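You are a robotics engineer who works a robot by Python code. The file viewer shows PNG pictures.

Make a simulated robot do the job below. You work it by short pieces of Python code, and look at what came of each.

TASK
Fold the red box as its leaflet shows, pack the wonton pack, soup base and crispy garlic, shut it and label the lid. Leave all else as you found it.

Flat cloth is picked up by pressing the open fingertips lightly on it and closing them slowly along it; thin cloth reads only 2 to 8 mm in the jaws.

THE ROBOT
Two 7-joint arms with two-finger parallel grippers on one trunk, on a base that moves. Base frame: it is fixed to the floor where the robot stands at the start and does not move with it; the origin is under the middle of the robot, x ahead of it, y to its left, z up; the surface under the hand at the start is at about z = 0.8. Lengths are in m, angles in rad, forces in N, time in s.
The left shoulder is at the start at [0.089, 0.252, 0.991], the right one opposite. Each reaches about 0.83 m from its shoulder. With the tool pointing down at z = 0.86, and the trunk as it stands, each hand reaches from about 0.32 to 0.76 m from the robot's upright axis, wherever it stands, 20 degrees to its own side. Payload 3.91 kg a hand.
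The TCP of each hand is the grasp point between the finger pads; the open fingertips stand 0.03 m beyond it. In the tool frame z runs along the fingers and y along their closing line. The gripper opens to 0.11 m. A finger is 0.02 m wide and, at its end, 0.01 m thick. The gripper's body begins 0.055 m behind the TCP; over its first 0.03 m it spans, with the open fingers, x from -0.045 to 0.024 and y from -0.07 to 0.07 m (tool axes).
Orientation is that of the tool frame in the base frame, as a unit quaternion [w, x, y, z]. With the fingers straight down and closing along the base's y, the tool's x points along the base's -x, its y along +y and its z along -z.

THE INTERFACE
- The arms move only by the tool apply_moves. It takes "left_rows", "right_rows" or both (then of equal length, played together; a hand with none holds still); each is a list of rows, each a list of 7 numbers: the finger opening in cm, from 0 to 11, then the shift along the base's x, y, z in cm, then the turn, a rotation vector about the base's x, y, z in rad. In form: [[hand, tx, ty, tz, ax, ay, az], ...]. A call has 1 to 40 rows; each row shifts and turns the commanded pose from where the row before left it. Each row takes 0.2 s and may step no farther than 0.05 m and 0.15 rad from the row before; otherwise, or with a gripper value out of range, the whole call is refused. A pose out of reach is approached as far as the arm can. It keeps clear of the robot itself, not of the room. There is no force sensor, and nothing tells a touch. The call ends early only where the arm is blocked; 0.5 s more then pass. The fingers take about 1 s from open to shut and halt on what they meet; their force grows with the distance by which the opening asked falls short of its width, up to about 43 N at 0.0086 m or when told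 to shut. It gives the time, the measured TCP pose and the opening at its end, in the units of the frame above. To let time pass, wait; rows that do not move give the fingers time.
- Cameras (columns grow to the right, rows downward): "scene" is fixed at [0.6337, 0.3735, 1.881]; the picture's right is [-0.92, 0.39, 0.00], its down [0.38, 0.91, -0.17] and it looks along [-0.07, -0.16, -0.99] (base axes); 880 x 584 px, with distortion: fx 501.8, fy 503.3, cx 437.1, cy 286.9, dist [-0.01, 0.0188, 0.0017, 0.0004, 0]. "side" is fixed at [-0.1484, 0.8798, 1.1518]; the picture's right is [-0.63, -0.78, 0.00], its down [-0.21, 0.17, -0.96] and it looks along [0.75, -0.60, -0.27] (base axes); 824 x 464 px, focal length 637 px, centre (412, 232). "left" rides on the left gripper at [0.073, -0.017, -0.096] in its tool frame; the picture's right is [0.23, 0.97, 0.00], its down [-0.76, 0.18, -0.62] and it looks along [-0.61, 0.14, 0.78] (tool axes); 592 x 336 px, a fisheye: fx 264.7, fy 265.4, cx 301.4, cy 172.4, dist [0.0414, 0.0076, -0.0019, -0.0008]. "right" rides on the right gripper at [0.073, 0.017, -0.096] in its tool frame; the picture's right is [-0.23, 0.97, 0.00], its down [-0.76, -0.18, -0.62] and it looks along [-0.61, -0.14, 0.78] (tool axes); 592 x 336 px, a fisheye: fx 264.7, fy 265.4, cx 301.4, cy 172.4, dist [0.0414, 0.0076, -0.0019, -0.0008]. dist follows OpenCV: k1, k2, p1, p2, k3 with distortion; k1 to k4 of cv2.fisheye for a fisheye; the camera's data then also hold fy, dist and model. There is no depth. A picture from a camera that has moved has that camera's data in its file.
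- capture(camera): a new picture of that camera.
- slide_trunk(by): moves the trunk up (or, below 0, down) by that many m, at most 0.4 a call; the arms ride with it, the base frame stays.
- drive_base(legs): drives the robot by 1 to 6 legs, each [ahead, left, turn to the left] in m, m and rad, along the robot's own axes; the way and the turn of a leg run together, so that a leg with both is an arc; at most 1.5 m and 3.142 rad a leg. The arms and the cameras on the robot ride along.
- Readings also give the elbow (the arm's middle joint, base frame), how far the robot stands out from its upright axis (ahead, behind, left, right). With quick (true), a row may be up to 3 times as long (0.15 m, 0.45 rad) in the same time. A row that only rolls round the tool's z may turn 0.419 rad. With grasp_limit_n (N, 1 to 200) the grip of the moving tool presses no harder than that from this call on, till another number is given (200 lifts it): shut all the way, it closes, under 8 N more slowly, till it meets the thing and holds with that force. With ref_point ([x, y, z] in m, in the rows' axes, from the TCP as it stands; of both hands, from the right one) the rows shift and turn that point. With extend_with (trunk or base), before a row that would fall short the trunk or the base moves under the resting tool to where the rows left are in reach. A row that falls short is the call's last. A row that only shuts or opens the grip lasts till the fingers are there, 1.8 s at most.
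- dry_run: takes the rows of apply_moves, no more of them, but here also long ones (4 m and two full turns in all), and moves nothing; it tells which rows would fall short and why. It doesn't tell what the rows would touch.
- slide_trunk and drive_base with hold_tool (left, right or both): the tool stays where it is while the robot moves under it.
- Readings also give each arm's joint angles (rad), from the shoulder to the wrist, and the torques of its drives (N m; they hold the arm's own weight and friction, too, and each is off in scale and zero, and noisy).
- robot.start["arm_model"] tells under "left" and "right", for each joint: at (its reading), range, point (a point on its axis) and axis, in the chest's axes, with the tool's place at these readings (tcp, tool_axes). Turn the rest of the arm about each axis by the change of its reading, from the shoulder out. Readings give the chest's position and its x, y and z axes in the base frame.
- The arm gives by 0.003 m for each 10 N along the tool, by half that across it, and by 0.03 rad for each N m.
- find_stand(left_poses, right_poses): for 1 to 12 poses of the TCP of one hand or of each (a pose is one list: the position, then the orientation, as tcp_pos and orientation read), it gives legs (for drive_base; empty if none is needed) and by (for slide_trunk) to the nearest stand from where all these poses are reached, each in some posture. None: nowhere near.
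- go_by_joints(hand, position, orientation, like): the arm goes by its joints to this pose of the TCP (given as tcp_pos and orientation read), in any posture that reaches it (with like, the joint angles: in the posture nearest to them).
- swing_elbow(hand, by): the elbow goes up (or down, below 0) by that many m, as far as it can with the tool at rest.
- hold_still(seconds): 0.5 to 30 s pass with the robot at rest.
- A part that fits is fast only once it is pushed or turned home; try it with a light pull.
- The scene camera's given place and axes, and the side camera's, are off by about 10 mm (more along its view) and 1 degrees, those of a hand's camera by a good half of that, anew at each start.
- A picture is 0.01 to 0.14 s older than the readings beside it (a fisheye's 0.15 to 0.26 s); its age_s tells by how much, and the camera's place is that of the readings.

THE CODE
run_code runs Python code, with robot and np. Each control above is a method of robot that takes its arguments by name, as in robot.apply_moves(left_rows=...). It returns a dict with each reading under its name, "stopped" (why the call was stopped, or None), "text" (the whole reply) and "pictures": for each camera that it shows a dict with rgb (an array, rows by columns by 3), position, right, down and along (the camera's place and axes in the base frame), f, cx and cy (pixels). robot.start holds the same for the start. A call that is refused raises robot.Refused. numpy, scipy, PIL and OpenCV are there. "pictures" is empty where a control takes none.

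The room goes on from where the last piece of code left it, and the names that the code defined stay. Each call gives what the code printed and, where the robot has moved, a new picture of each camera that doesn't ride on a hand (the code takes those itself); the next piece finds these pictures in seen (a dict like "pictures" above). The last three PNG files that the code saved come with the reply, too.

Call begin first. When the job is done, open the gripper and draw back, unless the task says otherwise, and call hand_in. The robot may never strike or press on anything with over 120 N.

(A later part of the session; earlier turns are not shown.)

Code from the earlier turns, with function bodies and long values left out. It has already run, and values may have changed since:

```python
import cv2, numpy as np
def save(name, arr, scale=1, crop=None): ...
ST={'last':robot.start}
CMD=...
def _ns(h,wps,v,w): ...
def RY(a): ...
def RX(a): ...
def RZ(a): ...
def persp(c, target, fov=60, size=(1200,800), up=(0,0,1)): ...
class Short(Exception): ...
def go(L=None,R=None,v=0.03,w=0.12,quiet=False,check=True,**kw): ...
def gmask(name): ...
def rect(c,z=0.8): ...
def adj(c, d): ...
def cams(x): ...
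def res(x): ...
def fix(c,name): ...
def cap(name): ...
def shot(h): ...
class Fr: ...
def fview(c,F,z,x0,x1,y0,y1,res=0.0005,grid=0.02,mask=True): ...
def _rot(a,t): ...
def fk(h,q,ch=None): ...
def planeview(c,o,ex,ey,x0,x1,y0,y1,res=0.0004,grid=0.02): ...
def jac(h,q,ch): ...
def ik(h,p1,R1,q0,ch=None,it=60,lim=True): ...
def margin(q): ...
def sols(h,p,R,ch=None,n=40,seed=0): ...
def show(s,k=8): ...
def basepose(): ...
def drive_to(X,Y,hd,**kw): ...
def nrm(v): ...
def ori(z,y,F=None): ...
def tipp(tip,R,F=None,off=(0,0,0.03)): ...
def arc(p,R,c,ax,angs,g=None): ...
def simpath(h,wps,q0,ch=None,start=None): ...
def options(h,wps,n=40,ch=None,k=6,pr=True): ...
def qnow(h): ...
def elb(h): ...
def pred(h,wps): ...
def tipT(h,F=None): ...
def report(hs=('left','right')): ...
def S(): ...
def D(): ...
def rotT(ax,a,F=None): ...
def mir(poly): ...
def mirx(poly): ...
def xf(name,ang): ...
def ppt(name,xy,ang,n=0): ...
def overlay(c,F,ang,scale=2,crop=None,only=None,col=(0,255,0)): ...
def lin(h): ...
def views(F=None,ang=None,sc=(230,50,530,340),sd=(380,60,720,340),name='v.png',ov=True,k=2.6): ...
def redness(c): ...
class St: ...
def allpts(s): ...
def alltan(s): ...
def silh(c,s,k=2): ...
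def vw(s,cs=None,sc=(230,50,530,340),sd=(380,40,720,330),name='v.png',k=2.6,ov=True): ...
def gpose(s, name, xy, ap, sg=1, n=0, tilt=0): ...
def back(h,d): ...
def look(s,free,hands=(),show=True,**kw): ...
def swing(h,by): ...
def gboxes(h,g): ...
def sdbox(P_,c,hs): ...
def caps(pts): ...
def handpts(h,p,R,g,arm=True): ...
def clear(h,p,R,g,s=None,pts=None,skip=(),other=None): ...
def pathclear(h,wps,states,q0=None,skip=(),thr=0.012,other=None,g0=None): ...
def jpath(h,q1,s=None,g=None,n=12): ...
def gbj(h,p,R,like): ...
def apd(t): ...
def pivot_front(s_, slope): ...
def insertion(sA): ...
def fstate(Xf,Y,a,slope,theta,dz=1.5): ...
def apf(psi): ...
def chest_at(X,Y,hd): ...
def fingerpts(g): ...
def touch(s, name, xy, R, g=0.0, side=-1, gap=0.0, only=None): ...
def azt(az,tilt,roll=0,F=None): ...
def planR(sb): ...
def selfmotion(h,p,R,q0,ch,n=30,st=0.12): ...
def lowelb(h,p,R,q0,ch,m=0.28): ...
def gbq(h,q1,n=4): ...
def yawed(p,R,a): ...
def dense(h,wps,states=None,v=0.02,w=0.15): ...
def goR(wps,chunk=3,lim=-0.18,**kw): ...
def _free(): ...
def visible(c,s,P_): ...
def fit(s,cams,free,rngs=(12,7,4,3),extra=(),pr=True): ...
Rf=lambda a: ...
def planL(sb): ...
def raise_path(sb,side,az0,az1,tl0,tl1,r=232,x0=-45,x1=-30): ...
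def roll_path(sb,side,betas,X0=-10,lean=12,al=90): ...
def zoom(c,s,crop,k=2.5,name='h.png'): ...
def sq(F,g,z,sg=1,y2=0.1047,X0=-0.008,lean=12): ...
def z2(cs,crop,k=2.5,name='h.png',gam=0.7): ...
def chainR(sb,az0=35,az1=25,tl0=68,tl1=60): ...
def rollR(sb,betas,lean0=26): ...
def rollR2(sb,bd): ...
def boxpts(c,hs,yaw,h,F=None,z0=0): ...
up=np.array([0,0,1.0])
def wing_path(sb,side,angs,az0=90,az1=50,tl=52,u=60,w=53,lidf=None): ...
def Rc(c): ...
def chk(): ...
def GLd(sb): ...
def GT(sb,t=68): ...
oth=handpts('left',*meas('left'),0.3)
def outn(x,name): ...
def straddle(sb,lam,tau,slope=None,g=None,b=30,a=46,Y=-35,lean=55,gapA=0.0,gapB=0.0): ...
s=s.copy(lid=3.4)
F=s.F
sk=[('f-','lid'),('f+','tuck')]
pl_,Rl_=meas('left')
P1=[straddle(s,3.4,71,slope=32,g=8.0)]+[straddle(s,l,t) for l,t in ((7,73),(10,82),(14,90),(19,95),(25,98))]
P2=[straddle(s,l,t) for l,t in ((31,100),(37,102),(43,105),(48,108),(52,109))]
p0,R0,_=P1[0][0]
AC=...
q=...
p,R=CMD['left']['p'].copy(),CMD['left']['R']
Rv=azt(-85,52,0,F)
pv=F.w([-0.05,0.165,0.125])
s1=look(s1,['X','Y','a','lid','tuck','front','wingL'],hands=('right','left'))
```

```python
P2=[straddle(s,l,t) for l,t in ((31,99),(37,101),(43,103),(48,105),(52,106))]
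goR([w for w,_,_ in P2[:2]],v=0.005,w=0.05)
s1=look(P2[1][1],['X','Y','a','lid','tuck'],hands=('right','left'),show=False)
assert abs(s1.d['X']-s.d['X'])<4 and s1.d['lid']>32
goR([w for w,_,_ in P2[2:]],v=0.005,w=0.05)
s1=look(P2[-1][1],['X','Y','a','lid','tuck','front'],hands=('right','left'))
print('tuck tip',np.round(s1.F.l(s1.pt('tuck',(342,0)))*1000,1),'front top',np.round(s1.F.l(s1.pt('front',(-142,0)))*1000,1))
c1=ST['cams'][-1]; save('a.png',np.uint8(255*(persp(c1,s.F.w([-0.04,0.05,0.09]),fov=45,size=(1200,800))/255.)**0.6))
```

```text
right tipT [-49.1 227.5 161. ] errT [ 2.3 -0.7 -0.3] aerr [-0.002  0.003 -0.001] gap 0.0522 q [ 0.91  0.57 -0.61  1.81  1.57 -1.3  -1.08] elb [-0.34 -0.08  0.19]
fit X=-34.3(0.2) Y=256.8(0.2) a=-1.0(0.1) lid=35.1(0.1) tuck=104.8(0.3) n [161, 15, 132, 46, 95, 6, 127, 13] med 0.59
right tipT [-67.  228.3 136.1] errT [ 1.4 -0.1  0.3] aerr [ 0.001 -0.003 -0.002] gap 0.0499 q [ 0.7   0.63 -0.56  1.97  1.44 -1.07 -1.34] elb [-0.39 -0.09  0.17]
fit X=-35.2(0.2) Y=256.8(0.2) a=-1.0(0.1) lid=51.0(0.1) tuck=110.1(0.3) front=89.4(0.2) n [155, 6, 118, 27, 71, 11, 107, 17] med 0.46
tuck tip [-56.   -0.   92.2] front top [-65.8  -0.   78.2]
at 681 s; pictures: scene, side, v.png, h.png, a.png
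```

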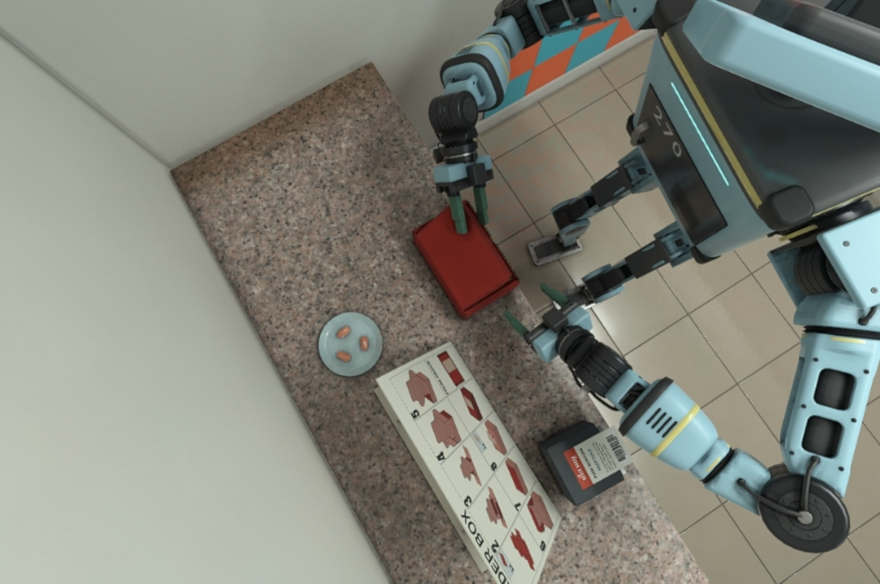

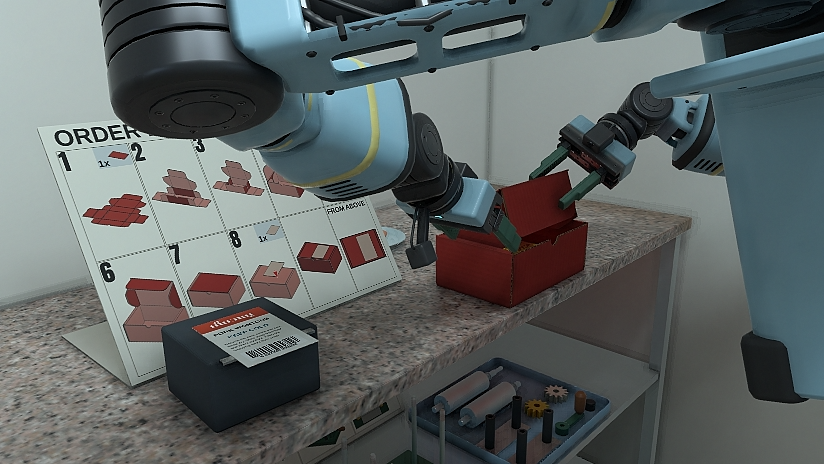

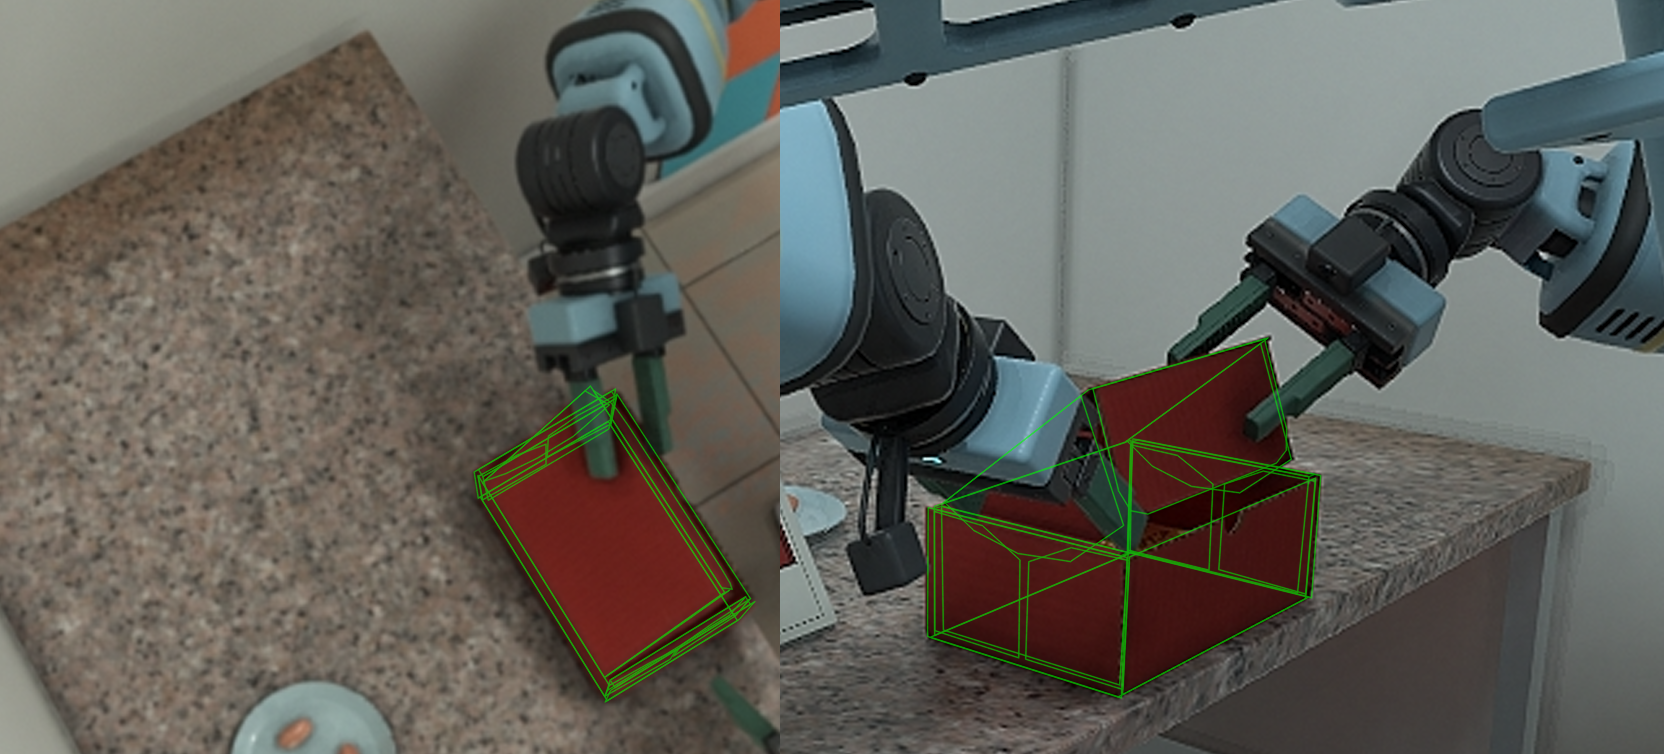

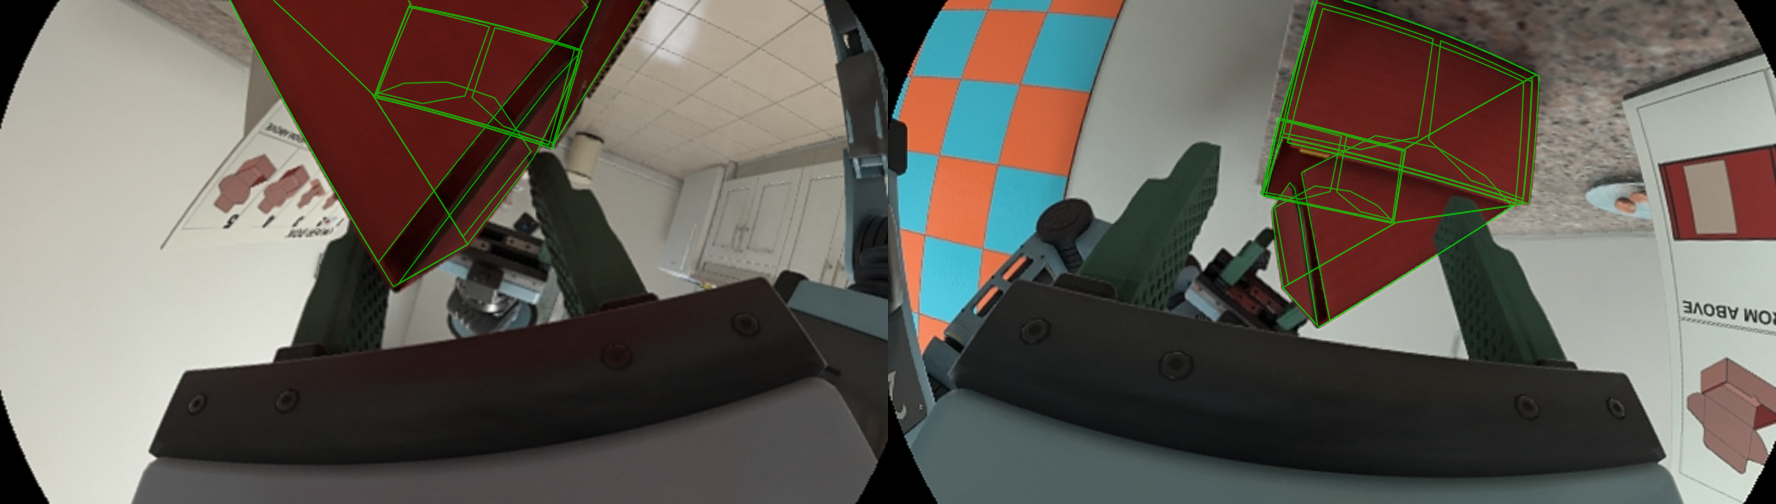

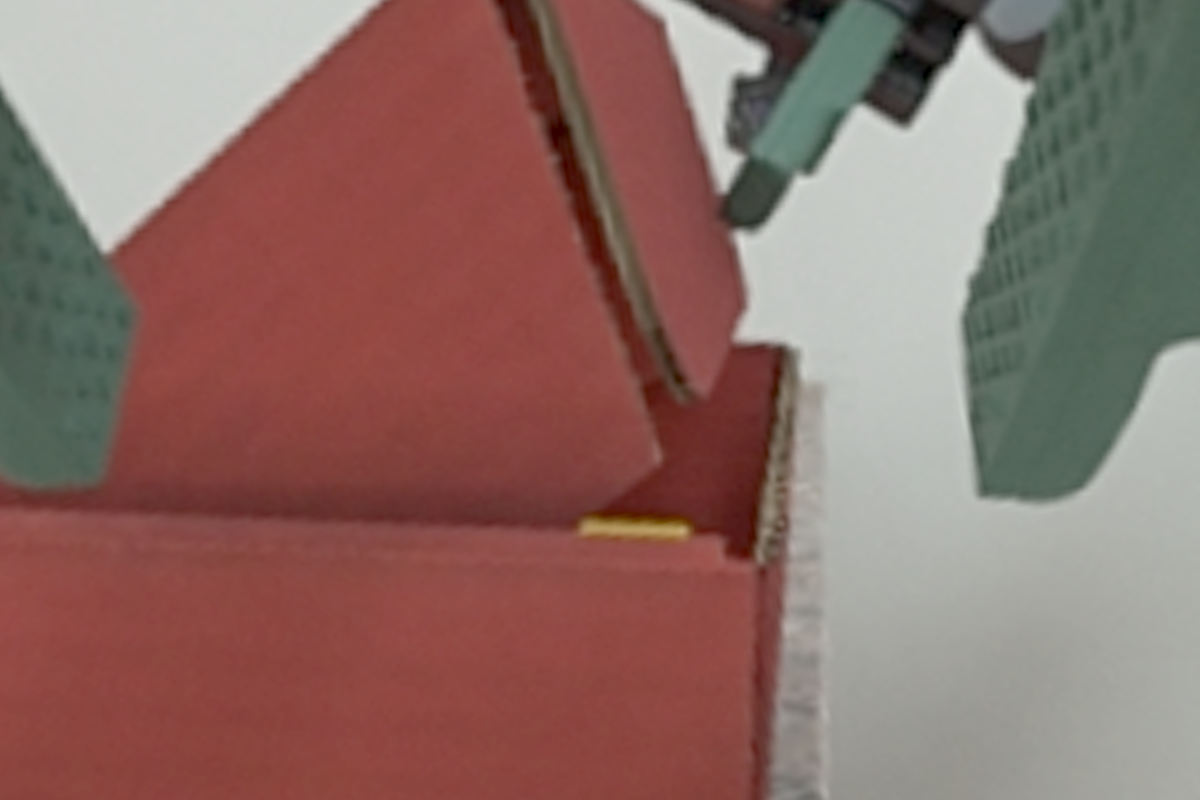

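```python
P3=[straddle(s,l,106) for l in (56,60,63.5)]
goR([w for w,_,_ in P3],v=0.004,w=0.05)
s1=look(P3[-1][1].copy(tuck=110,lid=62.5),['X','Y','a','lid','tuck','front'],hands=('right','left'))
print('tuck tip',np.round(s1.F.l(s1.pt('tuck',(342,0)))*1000,1),'front top',np.round(s1.F.l(s1.pt('front',(-142,0)))*1000,1),P3[-1][2])
c1=ST['cams'][-1]; save('a.png',np.uint8(255*(persp(c1,s.F.w([-0.04,0.05,0.09]),fov=45,size=(1200,800))/255.)**0.6))
```

```text
right tipT [-76.6 226.9 113.5] errT [ 1.2 -1.6 -1.1] aerr [-0.002  0.     0.004] gap 0.05 q [ 0.57  0.65 -0.54  2.    1.41 -0.92 -1.58] elb [-0.43 -0.09  0.16]
fit X=-34.8(0.2) Y=256.4(0.2) a=-0.9(0.1) lid=63.5(0.1) tuck=118.1(0.7) front=88.6(0.3) n [156, 0, 132, 24, 65, 6, 118, 16] med 0.52
tuck tip [-46.    0.   65.1] front top [-66.8  -0.   78.2] -40.81476778316521
at 684 s; pictures: scene, side, v.png, h.png, a.png
```

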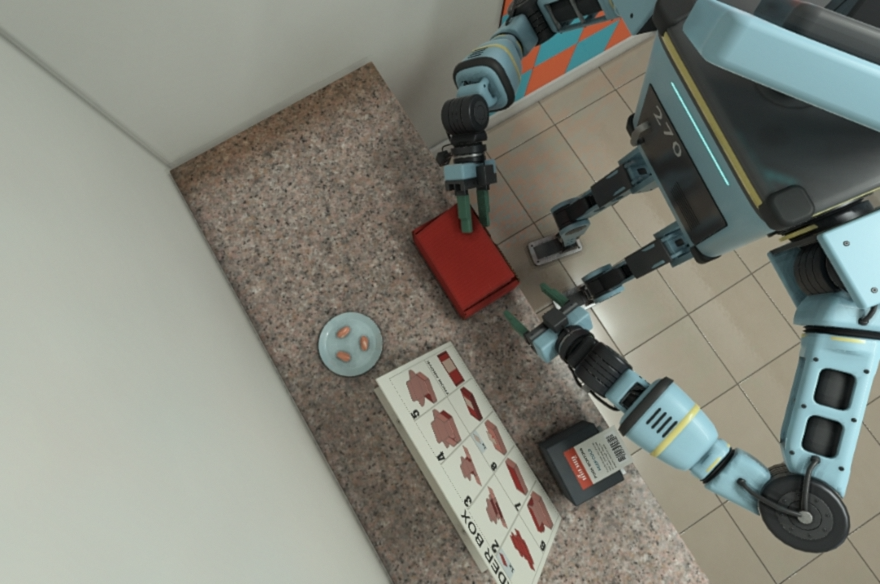

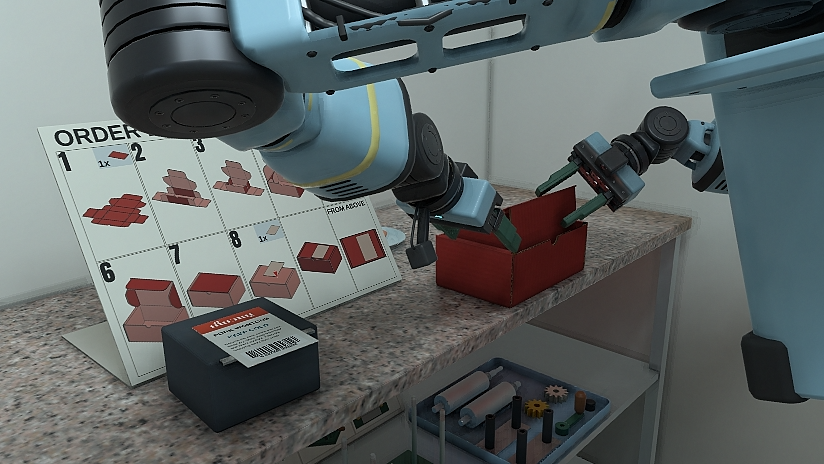

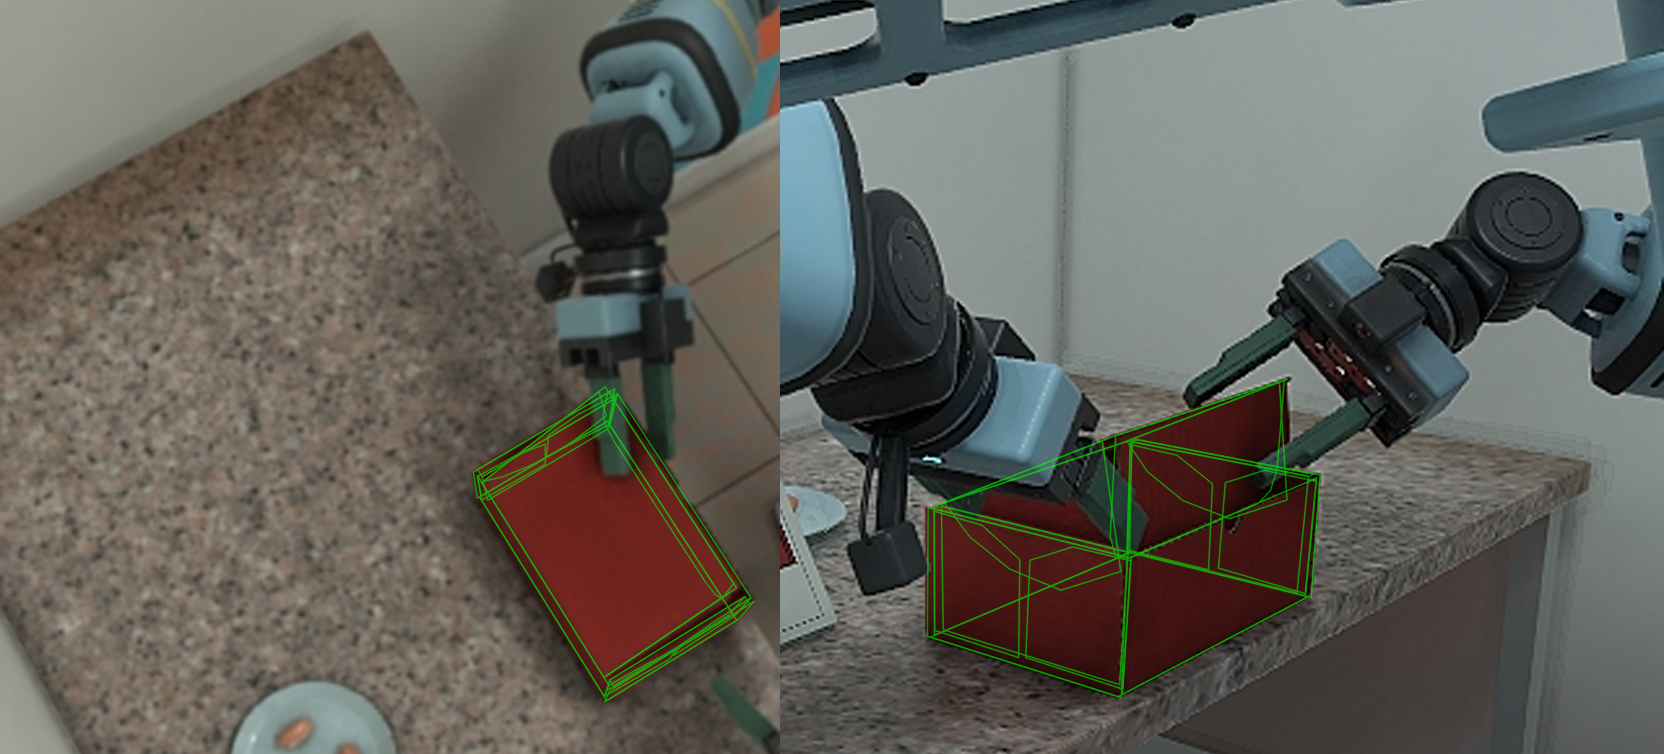

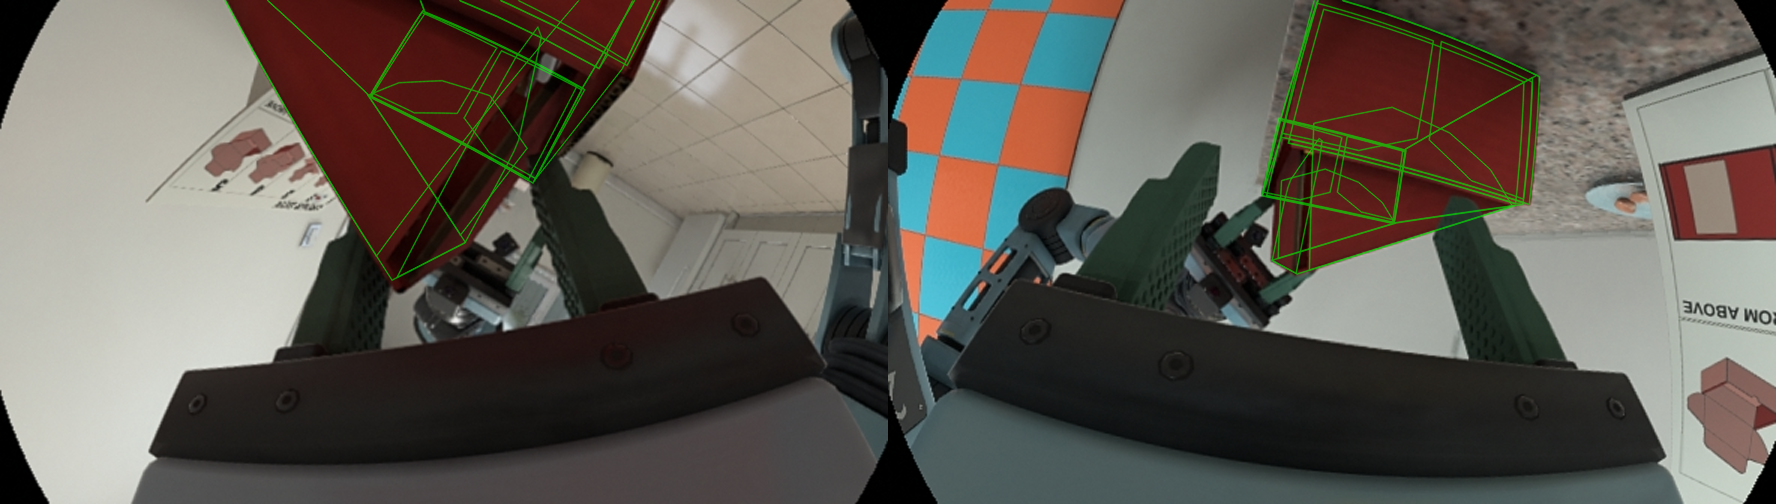

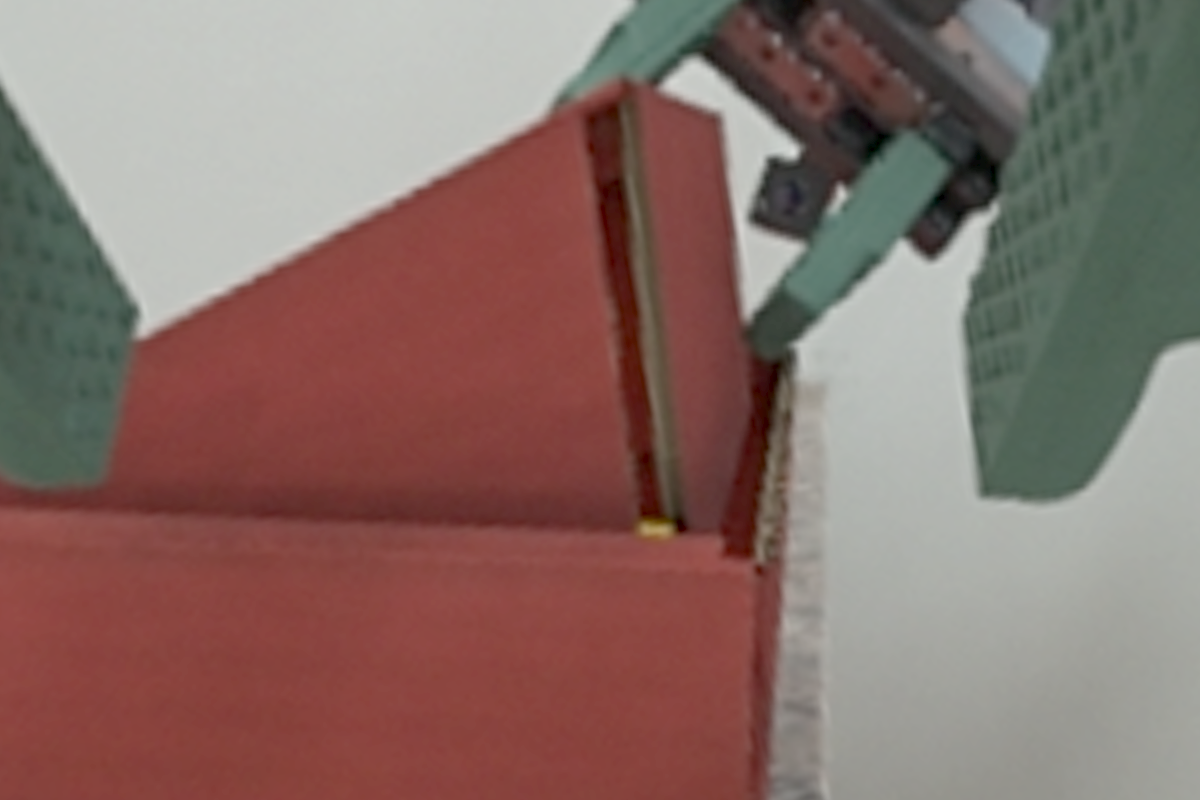

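```python
P4=[straddle(s,l,t,slope=sl,g=g) for l,t,sl,g in ((63.5,106,-30,5.35),(64,105,-18,6.0),(65,104,-8,6.6),(72,101,-10,6.6),(80,96,-13,6.6))]
goR([w for w,_,_ in P4[:3]],v=0.005,w=0.06)
s1=look(P4[2][1],['X','Y','a','lid'],hands=('left',),show=False)
assert s1.d['lid']>60
goR([w for w,_,_ in P4[3:]],v=0.004,w=0.05)
s1=look(P4[-1][1],['X','Y','a','lid','front'],hands=('right','left'))
c1=ST['cams'][-1]; save('a.png',np.uint8(255*(persp(c1,s.F.w([-0.02,0.05,0.08]),fov=45,size=(1200,800))/255.)**0.6))
```

```text
right tipT [-85.7 228.4 126.7] errT [ 2.8 -0.2  0.7] aerr [ 0.002 -0.005  0.001] gap 0.0667 q [ 0.79  0.62 -0.61  1.88  1.56 -1.26 -1.09] elb [-0.37 -0.09  0.18]
fit X=-36.1(0.2) Y=256.3(0.2) a=-1.2(0.1) lid=63.3(0.1) n [158, 0, 130, 25, 128, 8] med 0.5
right tipT [-94.8 230.2  98. ] errT [ 2.2  1.5 -1. ] aerr [-0.002 -0.002  0.004] gap 0.0666 q [ 0.7   0.63 -0.61  1.9   1.51 -1.18 -1.2 ] elb [-0.4  -0.09  0.17]
fit X=-36.8(0.2) Y=256.7(0.2) a=-1.6(0.1) lid=79.6(0.2) front=94.6(0.6) n [171, 0, 106, 25, 92, 5, 110, 22] med 0.66
at 690 s; pictures: scene, side, v.png, h.png, a.png
```

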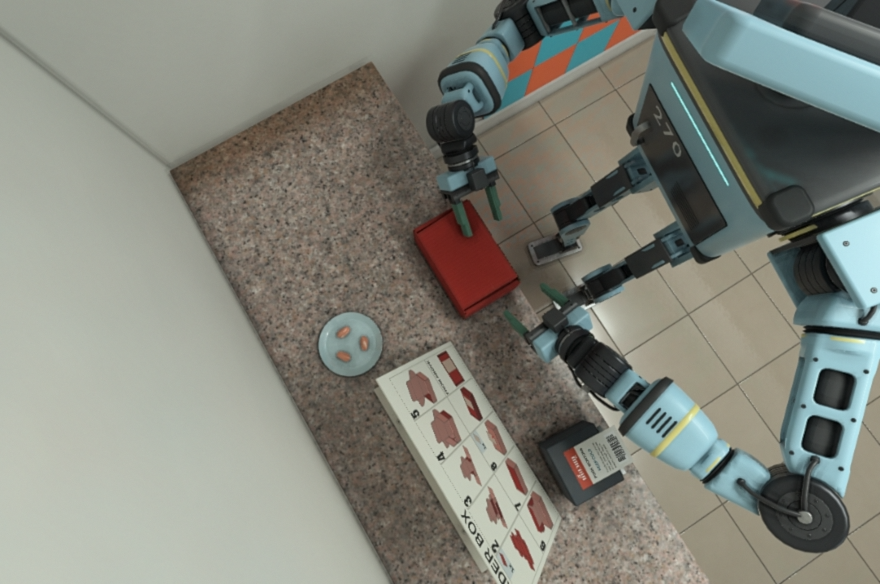

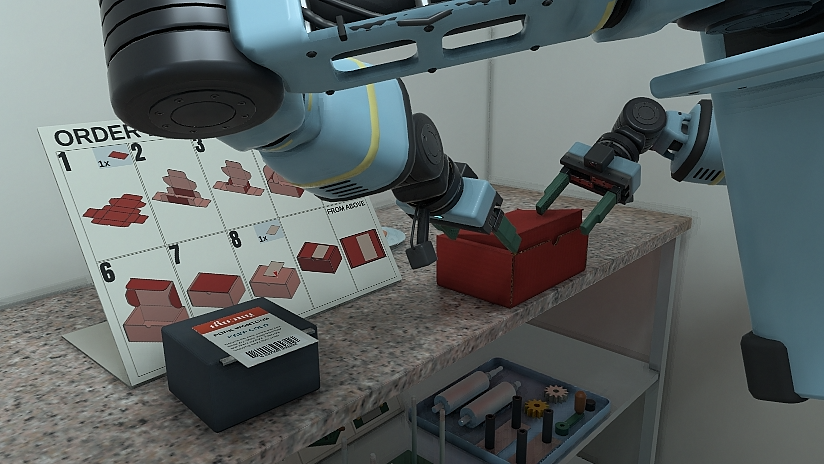

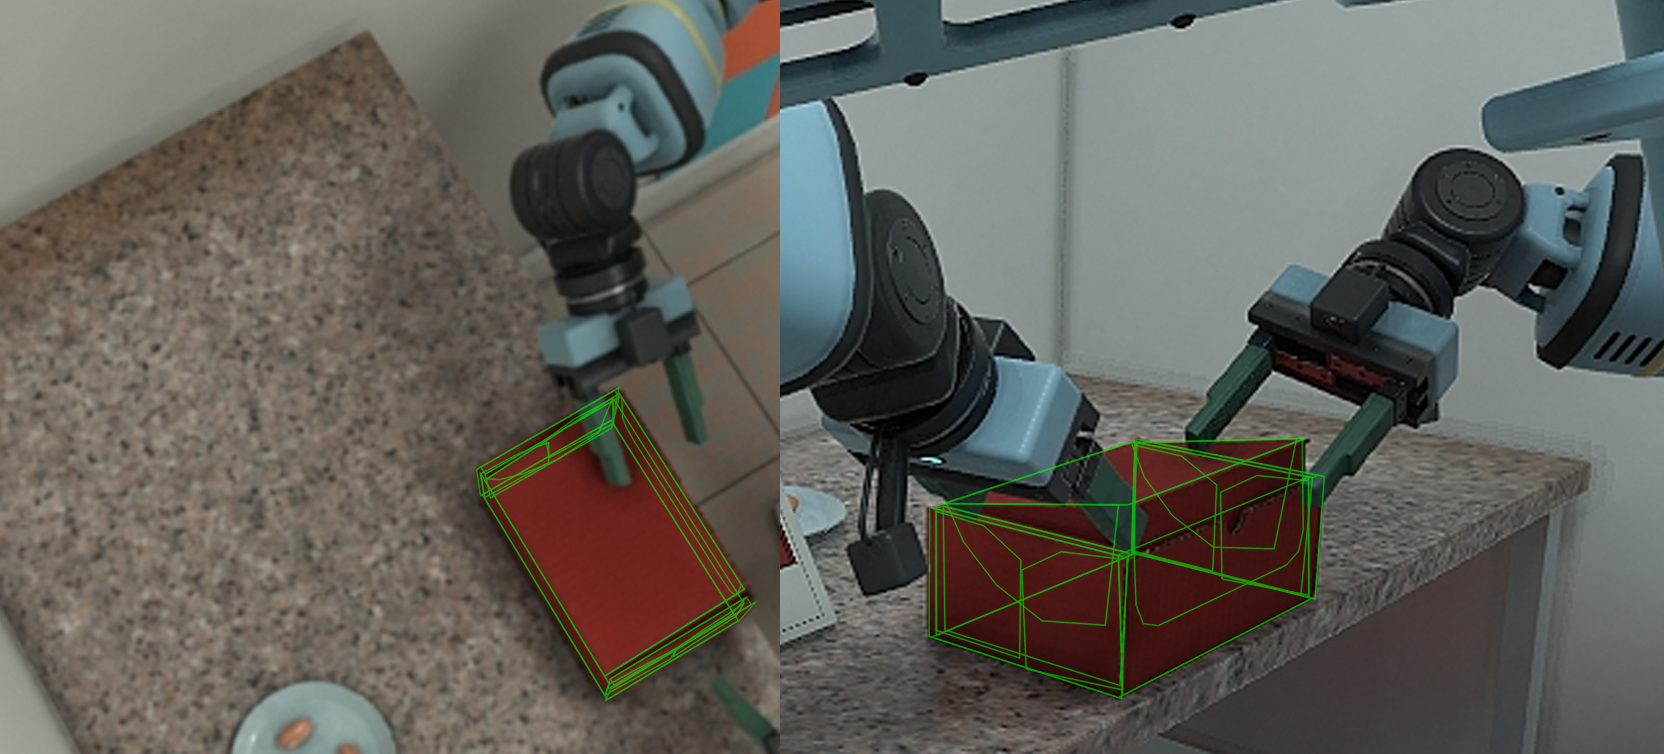

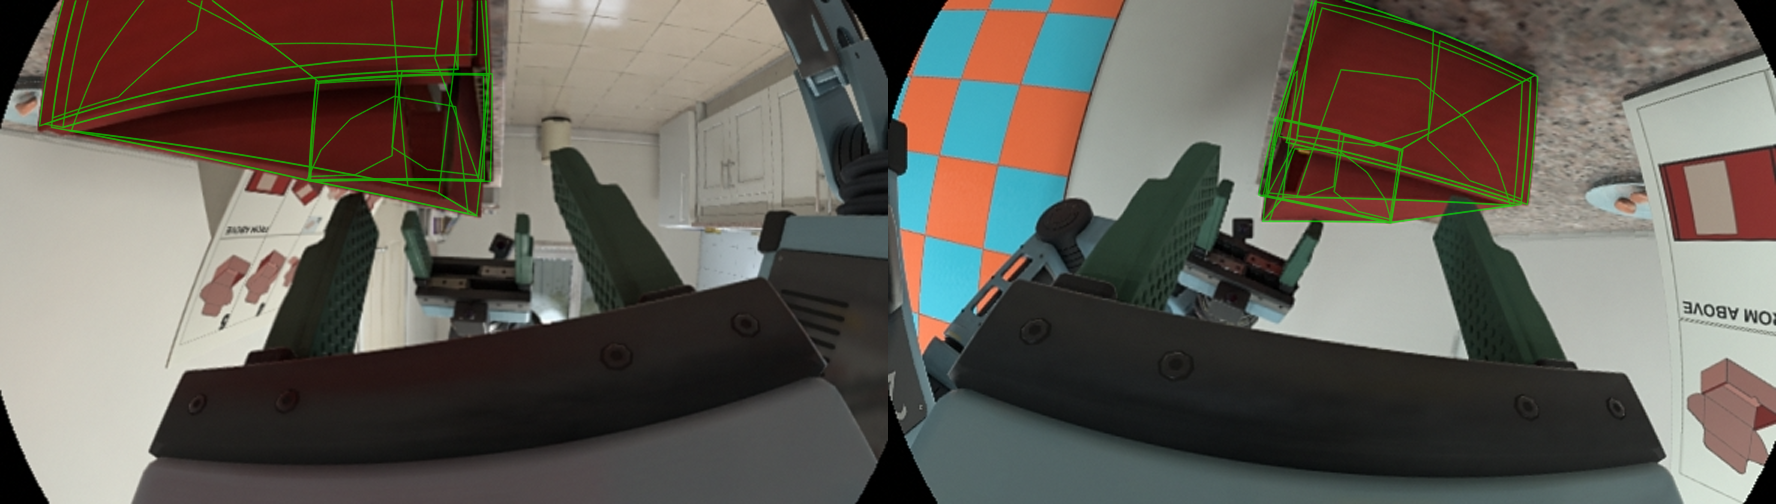

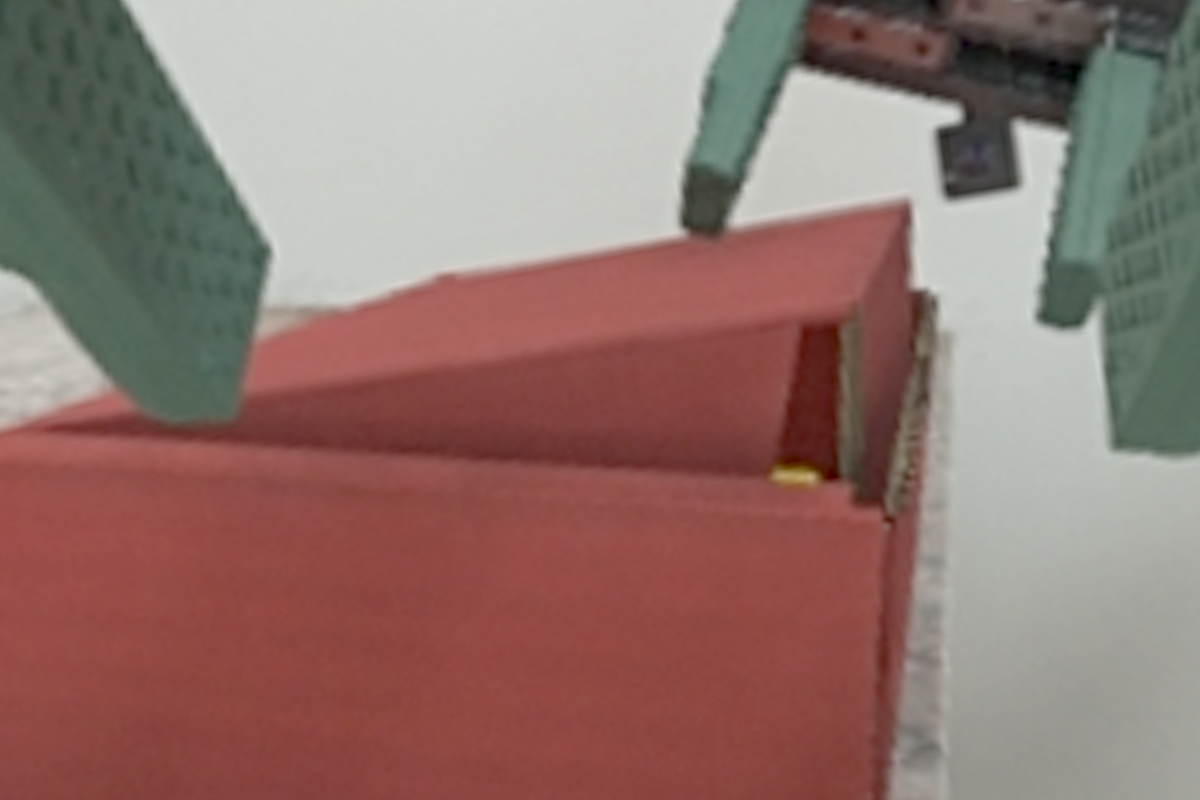

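```python
s=s.copy(X=-36,Y=256.7,a=-1.3)
P5=[straddle(s,l,t,slope=sl,g=g) for l,t,sl,g in ((86,92,-15,6.6),(89.5,90,-16,6.6),(92,89,-16,6.6))]
goR([w for w,_,_ in P5],v=0.003,w=0.05)
s1=look(P5[-1][1],['X','Y','a','lid'],hands=('right','left'),show=False); c1=ST['cams'][-1]
p,R=CMD['right']['p'].copy(),CMD['right']['R']
goR([(p+0.02*up,R,None)],v=0.003); ST['last']=robot.hold_still(seconds=1.5)
s1=look(s1.copy(lid=88),['X','Y','a','lid'],hands=('right','left')); c2=ST['cams'][-1]
save('a.png',np.vstack([np.uint8(255*(persp(c,s.F.w([-0.01,0.05,0.08]),fov=45,size=(1200,500))/255.)**0.6) for c in (c1,c2)]))
```

```text
right tipT [-100.5  228.2   75.2] errT [ 1.4 -0.7 -1.8] aerr [-0.002 -0.001  0.002] gap 0.0666 q [ 0.64  0.64 -0.61  1.91  1.48 -1.11 -1.28] elb [-0.41 -0.09  0.16]
fit X=-35.8(0.2) Y=256.4(0.2) a=-1.2(0.1) lid=89.4(0.1) n [154, 0, 107, 27, 114, 18, 116, 0] med 0.5
right tipT [-99.6 229.3  95.9] errT [ 2.3  0.4 -1.1] aerr [0.    0.002 0.001] gap 0.0664 q [ 0.66  0.65 -0.6   1.95  1.48 -1.13 -1.22] elb [-0.41 -0.1   0.16]
fit X=-35.7(0.1) Y=256.4(0.2) a=-1.2(0.1) lid=88.7(0.3) n [155, 0, 112, 27, 97, 10, 119, 2] med 0.58
at 698 s; pictures: scene, side, v.png, h.png, a.png
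```

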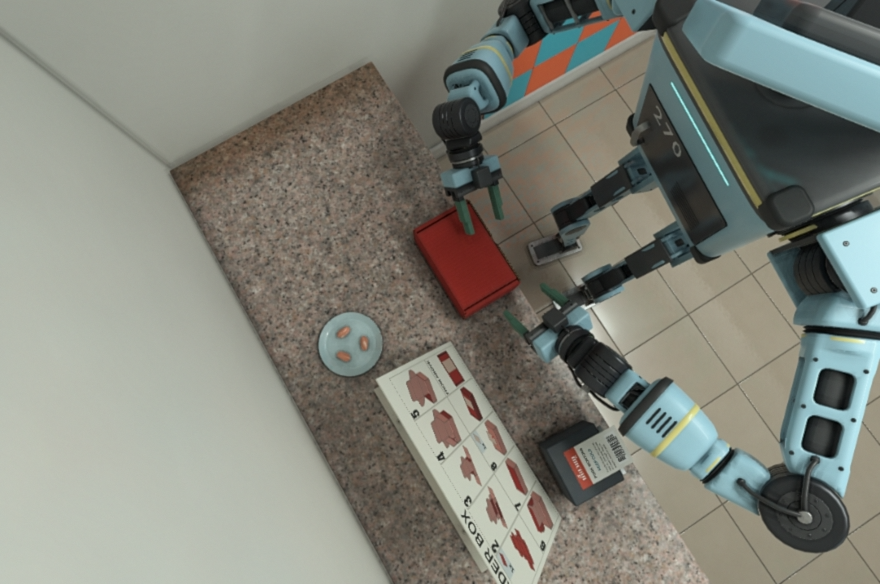

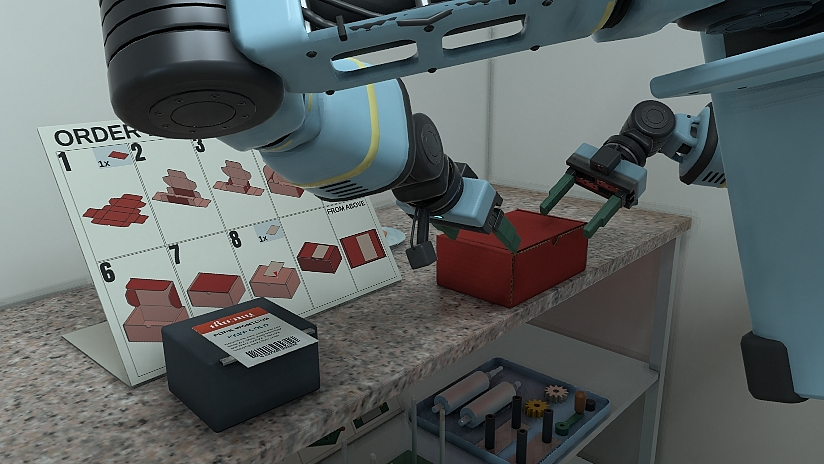

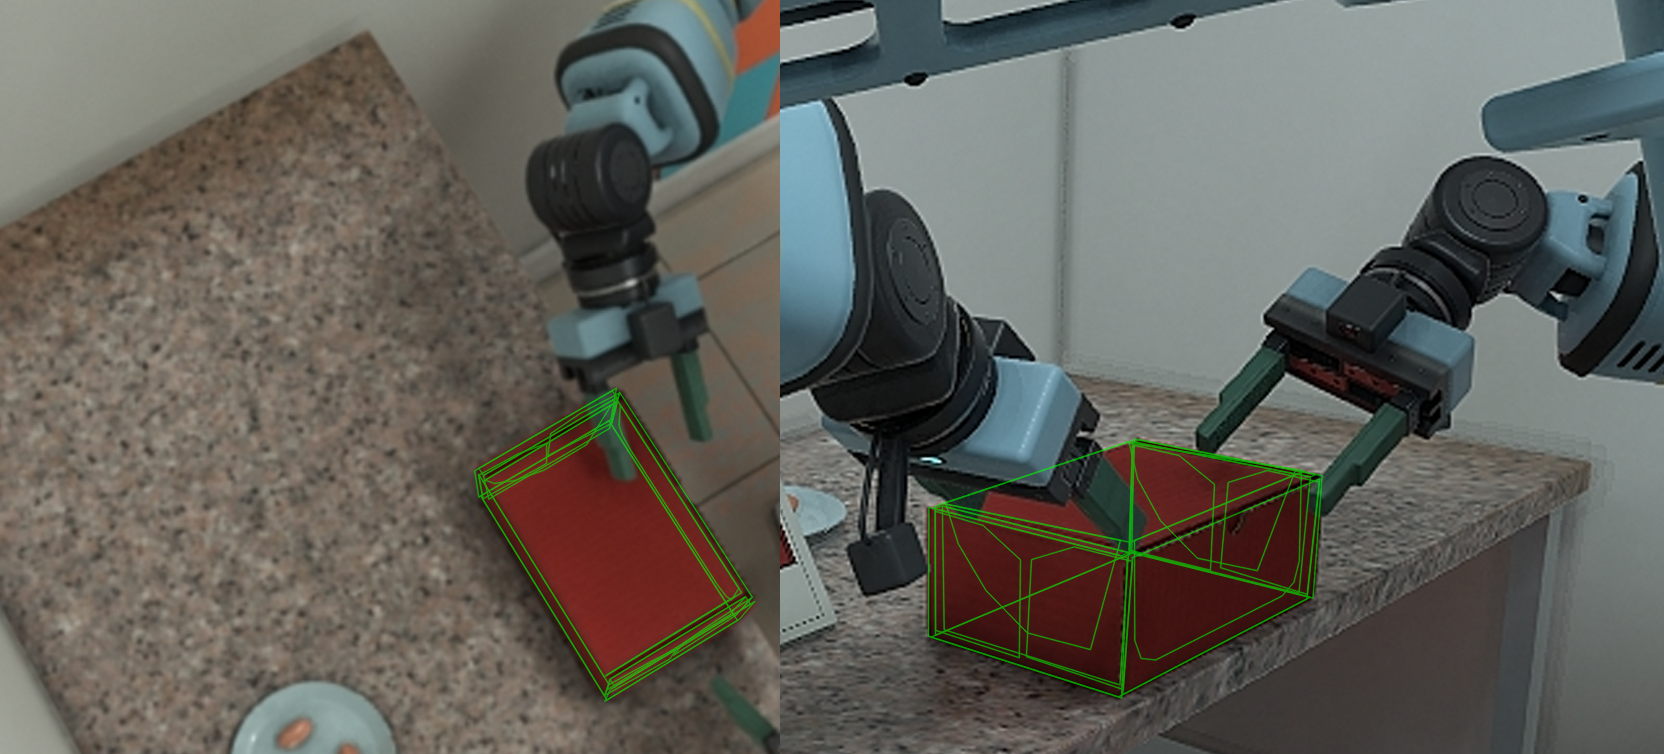

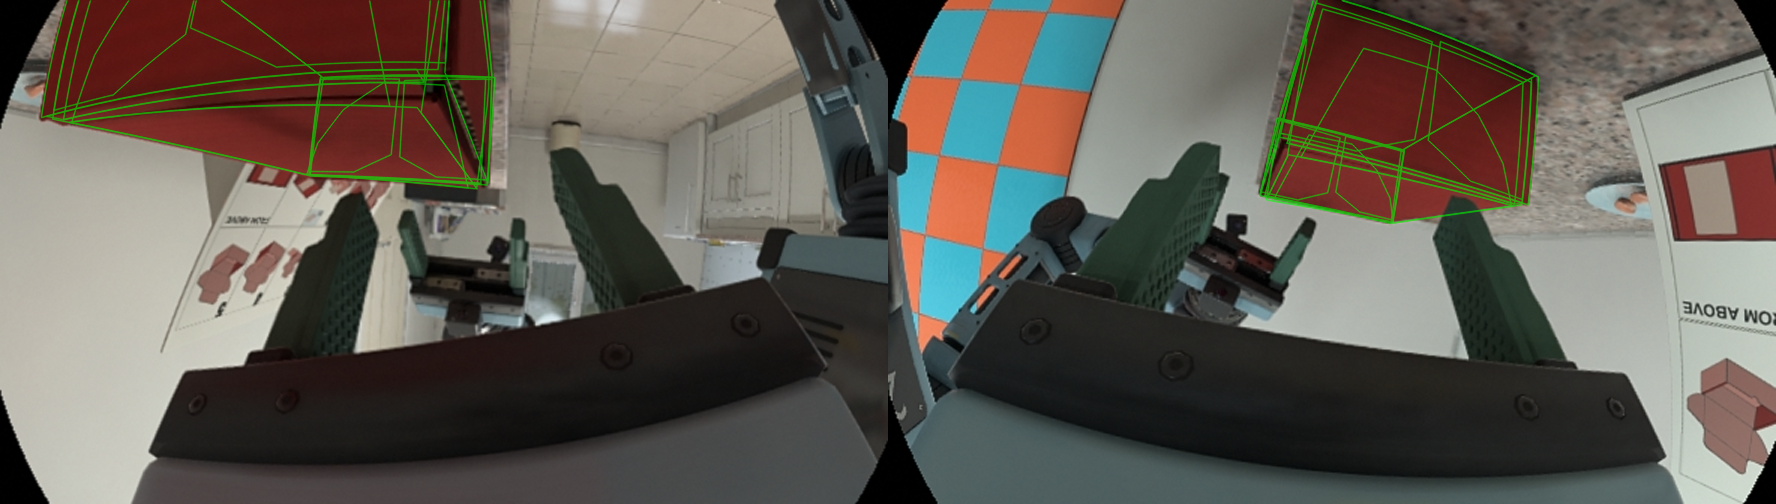

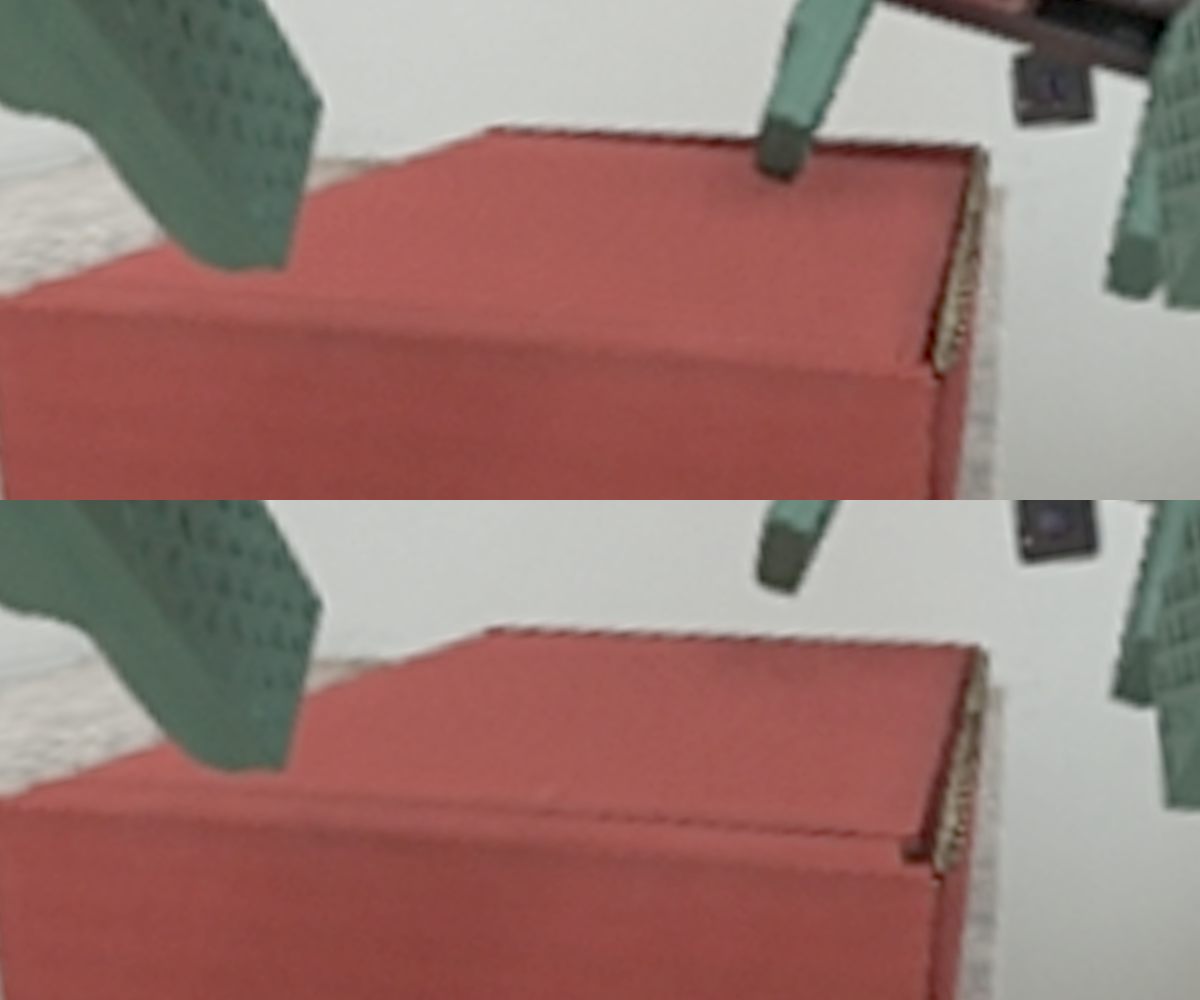

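```python
ST['last']=robot.hold_still(seconds=10); c3=cap('left')
save('a.png',np.vstack([np.uint8(255*(persp(c,s.F.w([-0.045,0.09,0.08]),fov=25,size=(1200,500))/255.)**0.6) for c in (c2,c3)]))
```

```text
at 708 s; pictures: scene, side, a.png
```

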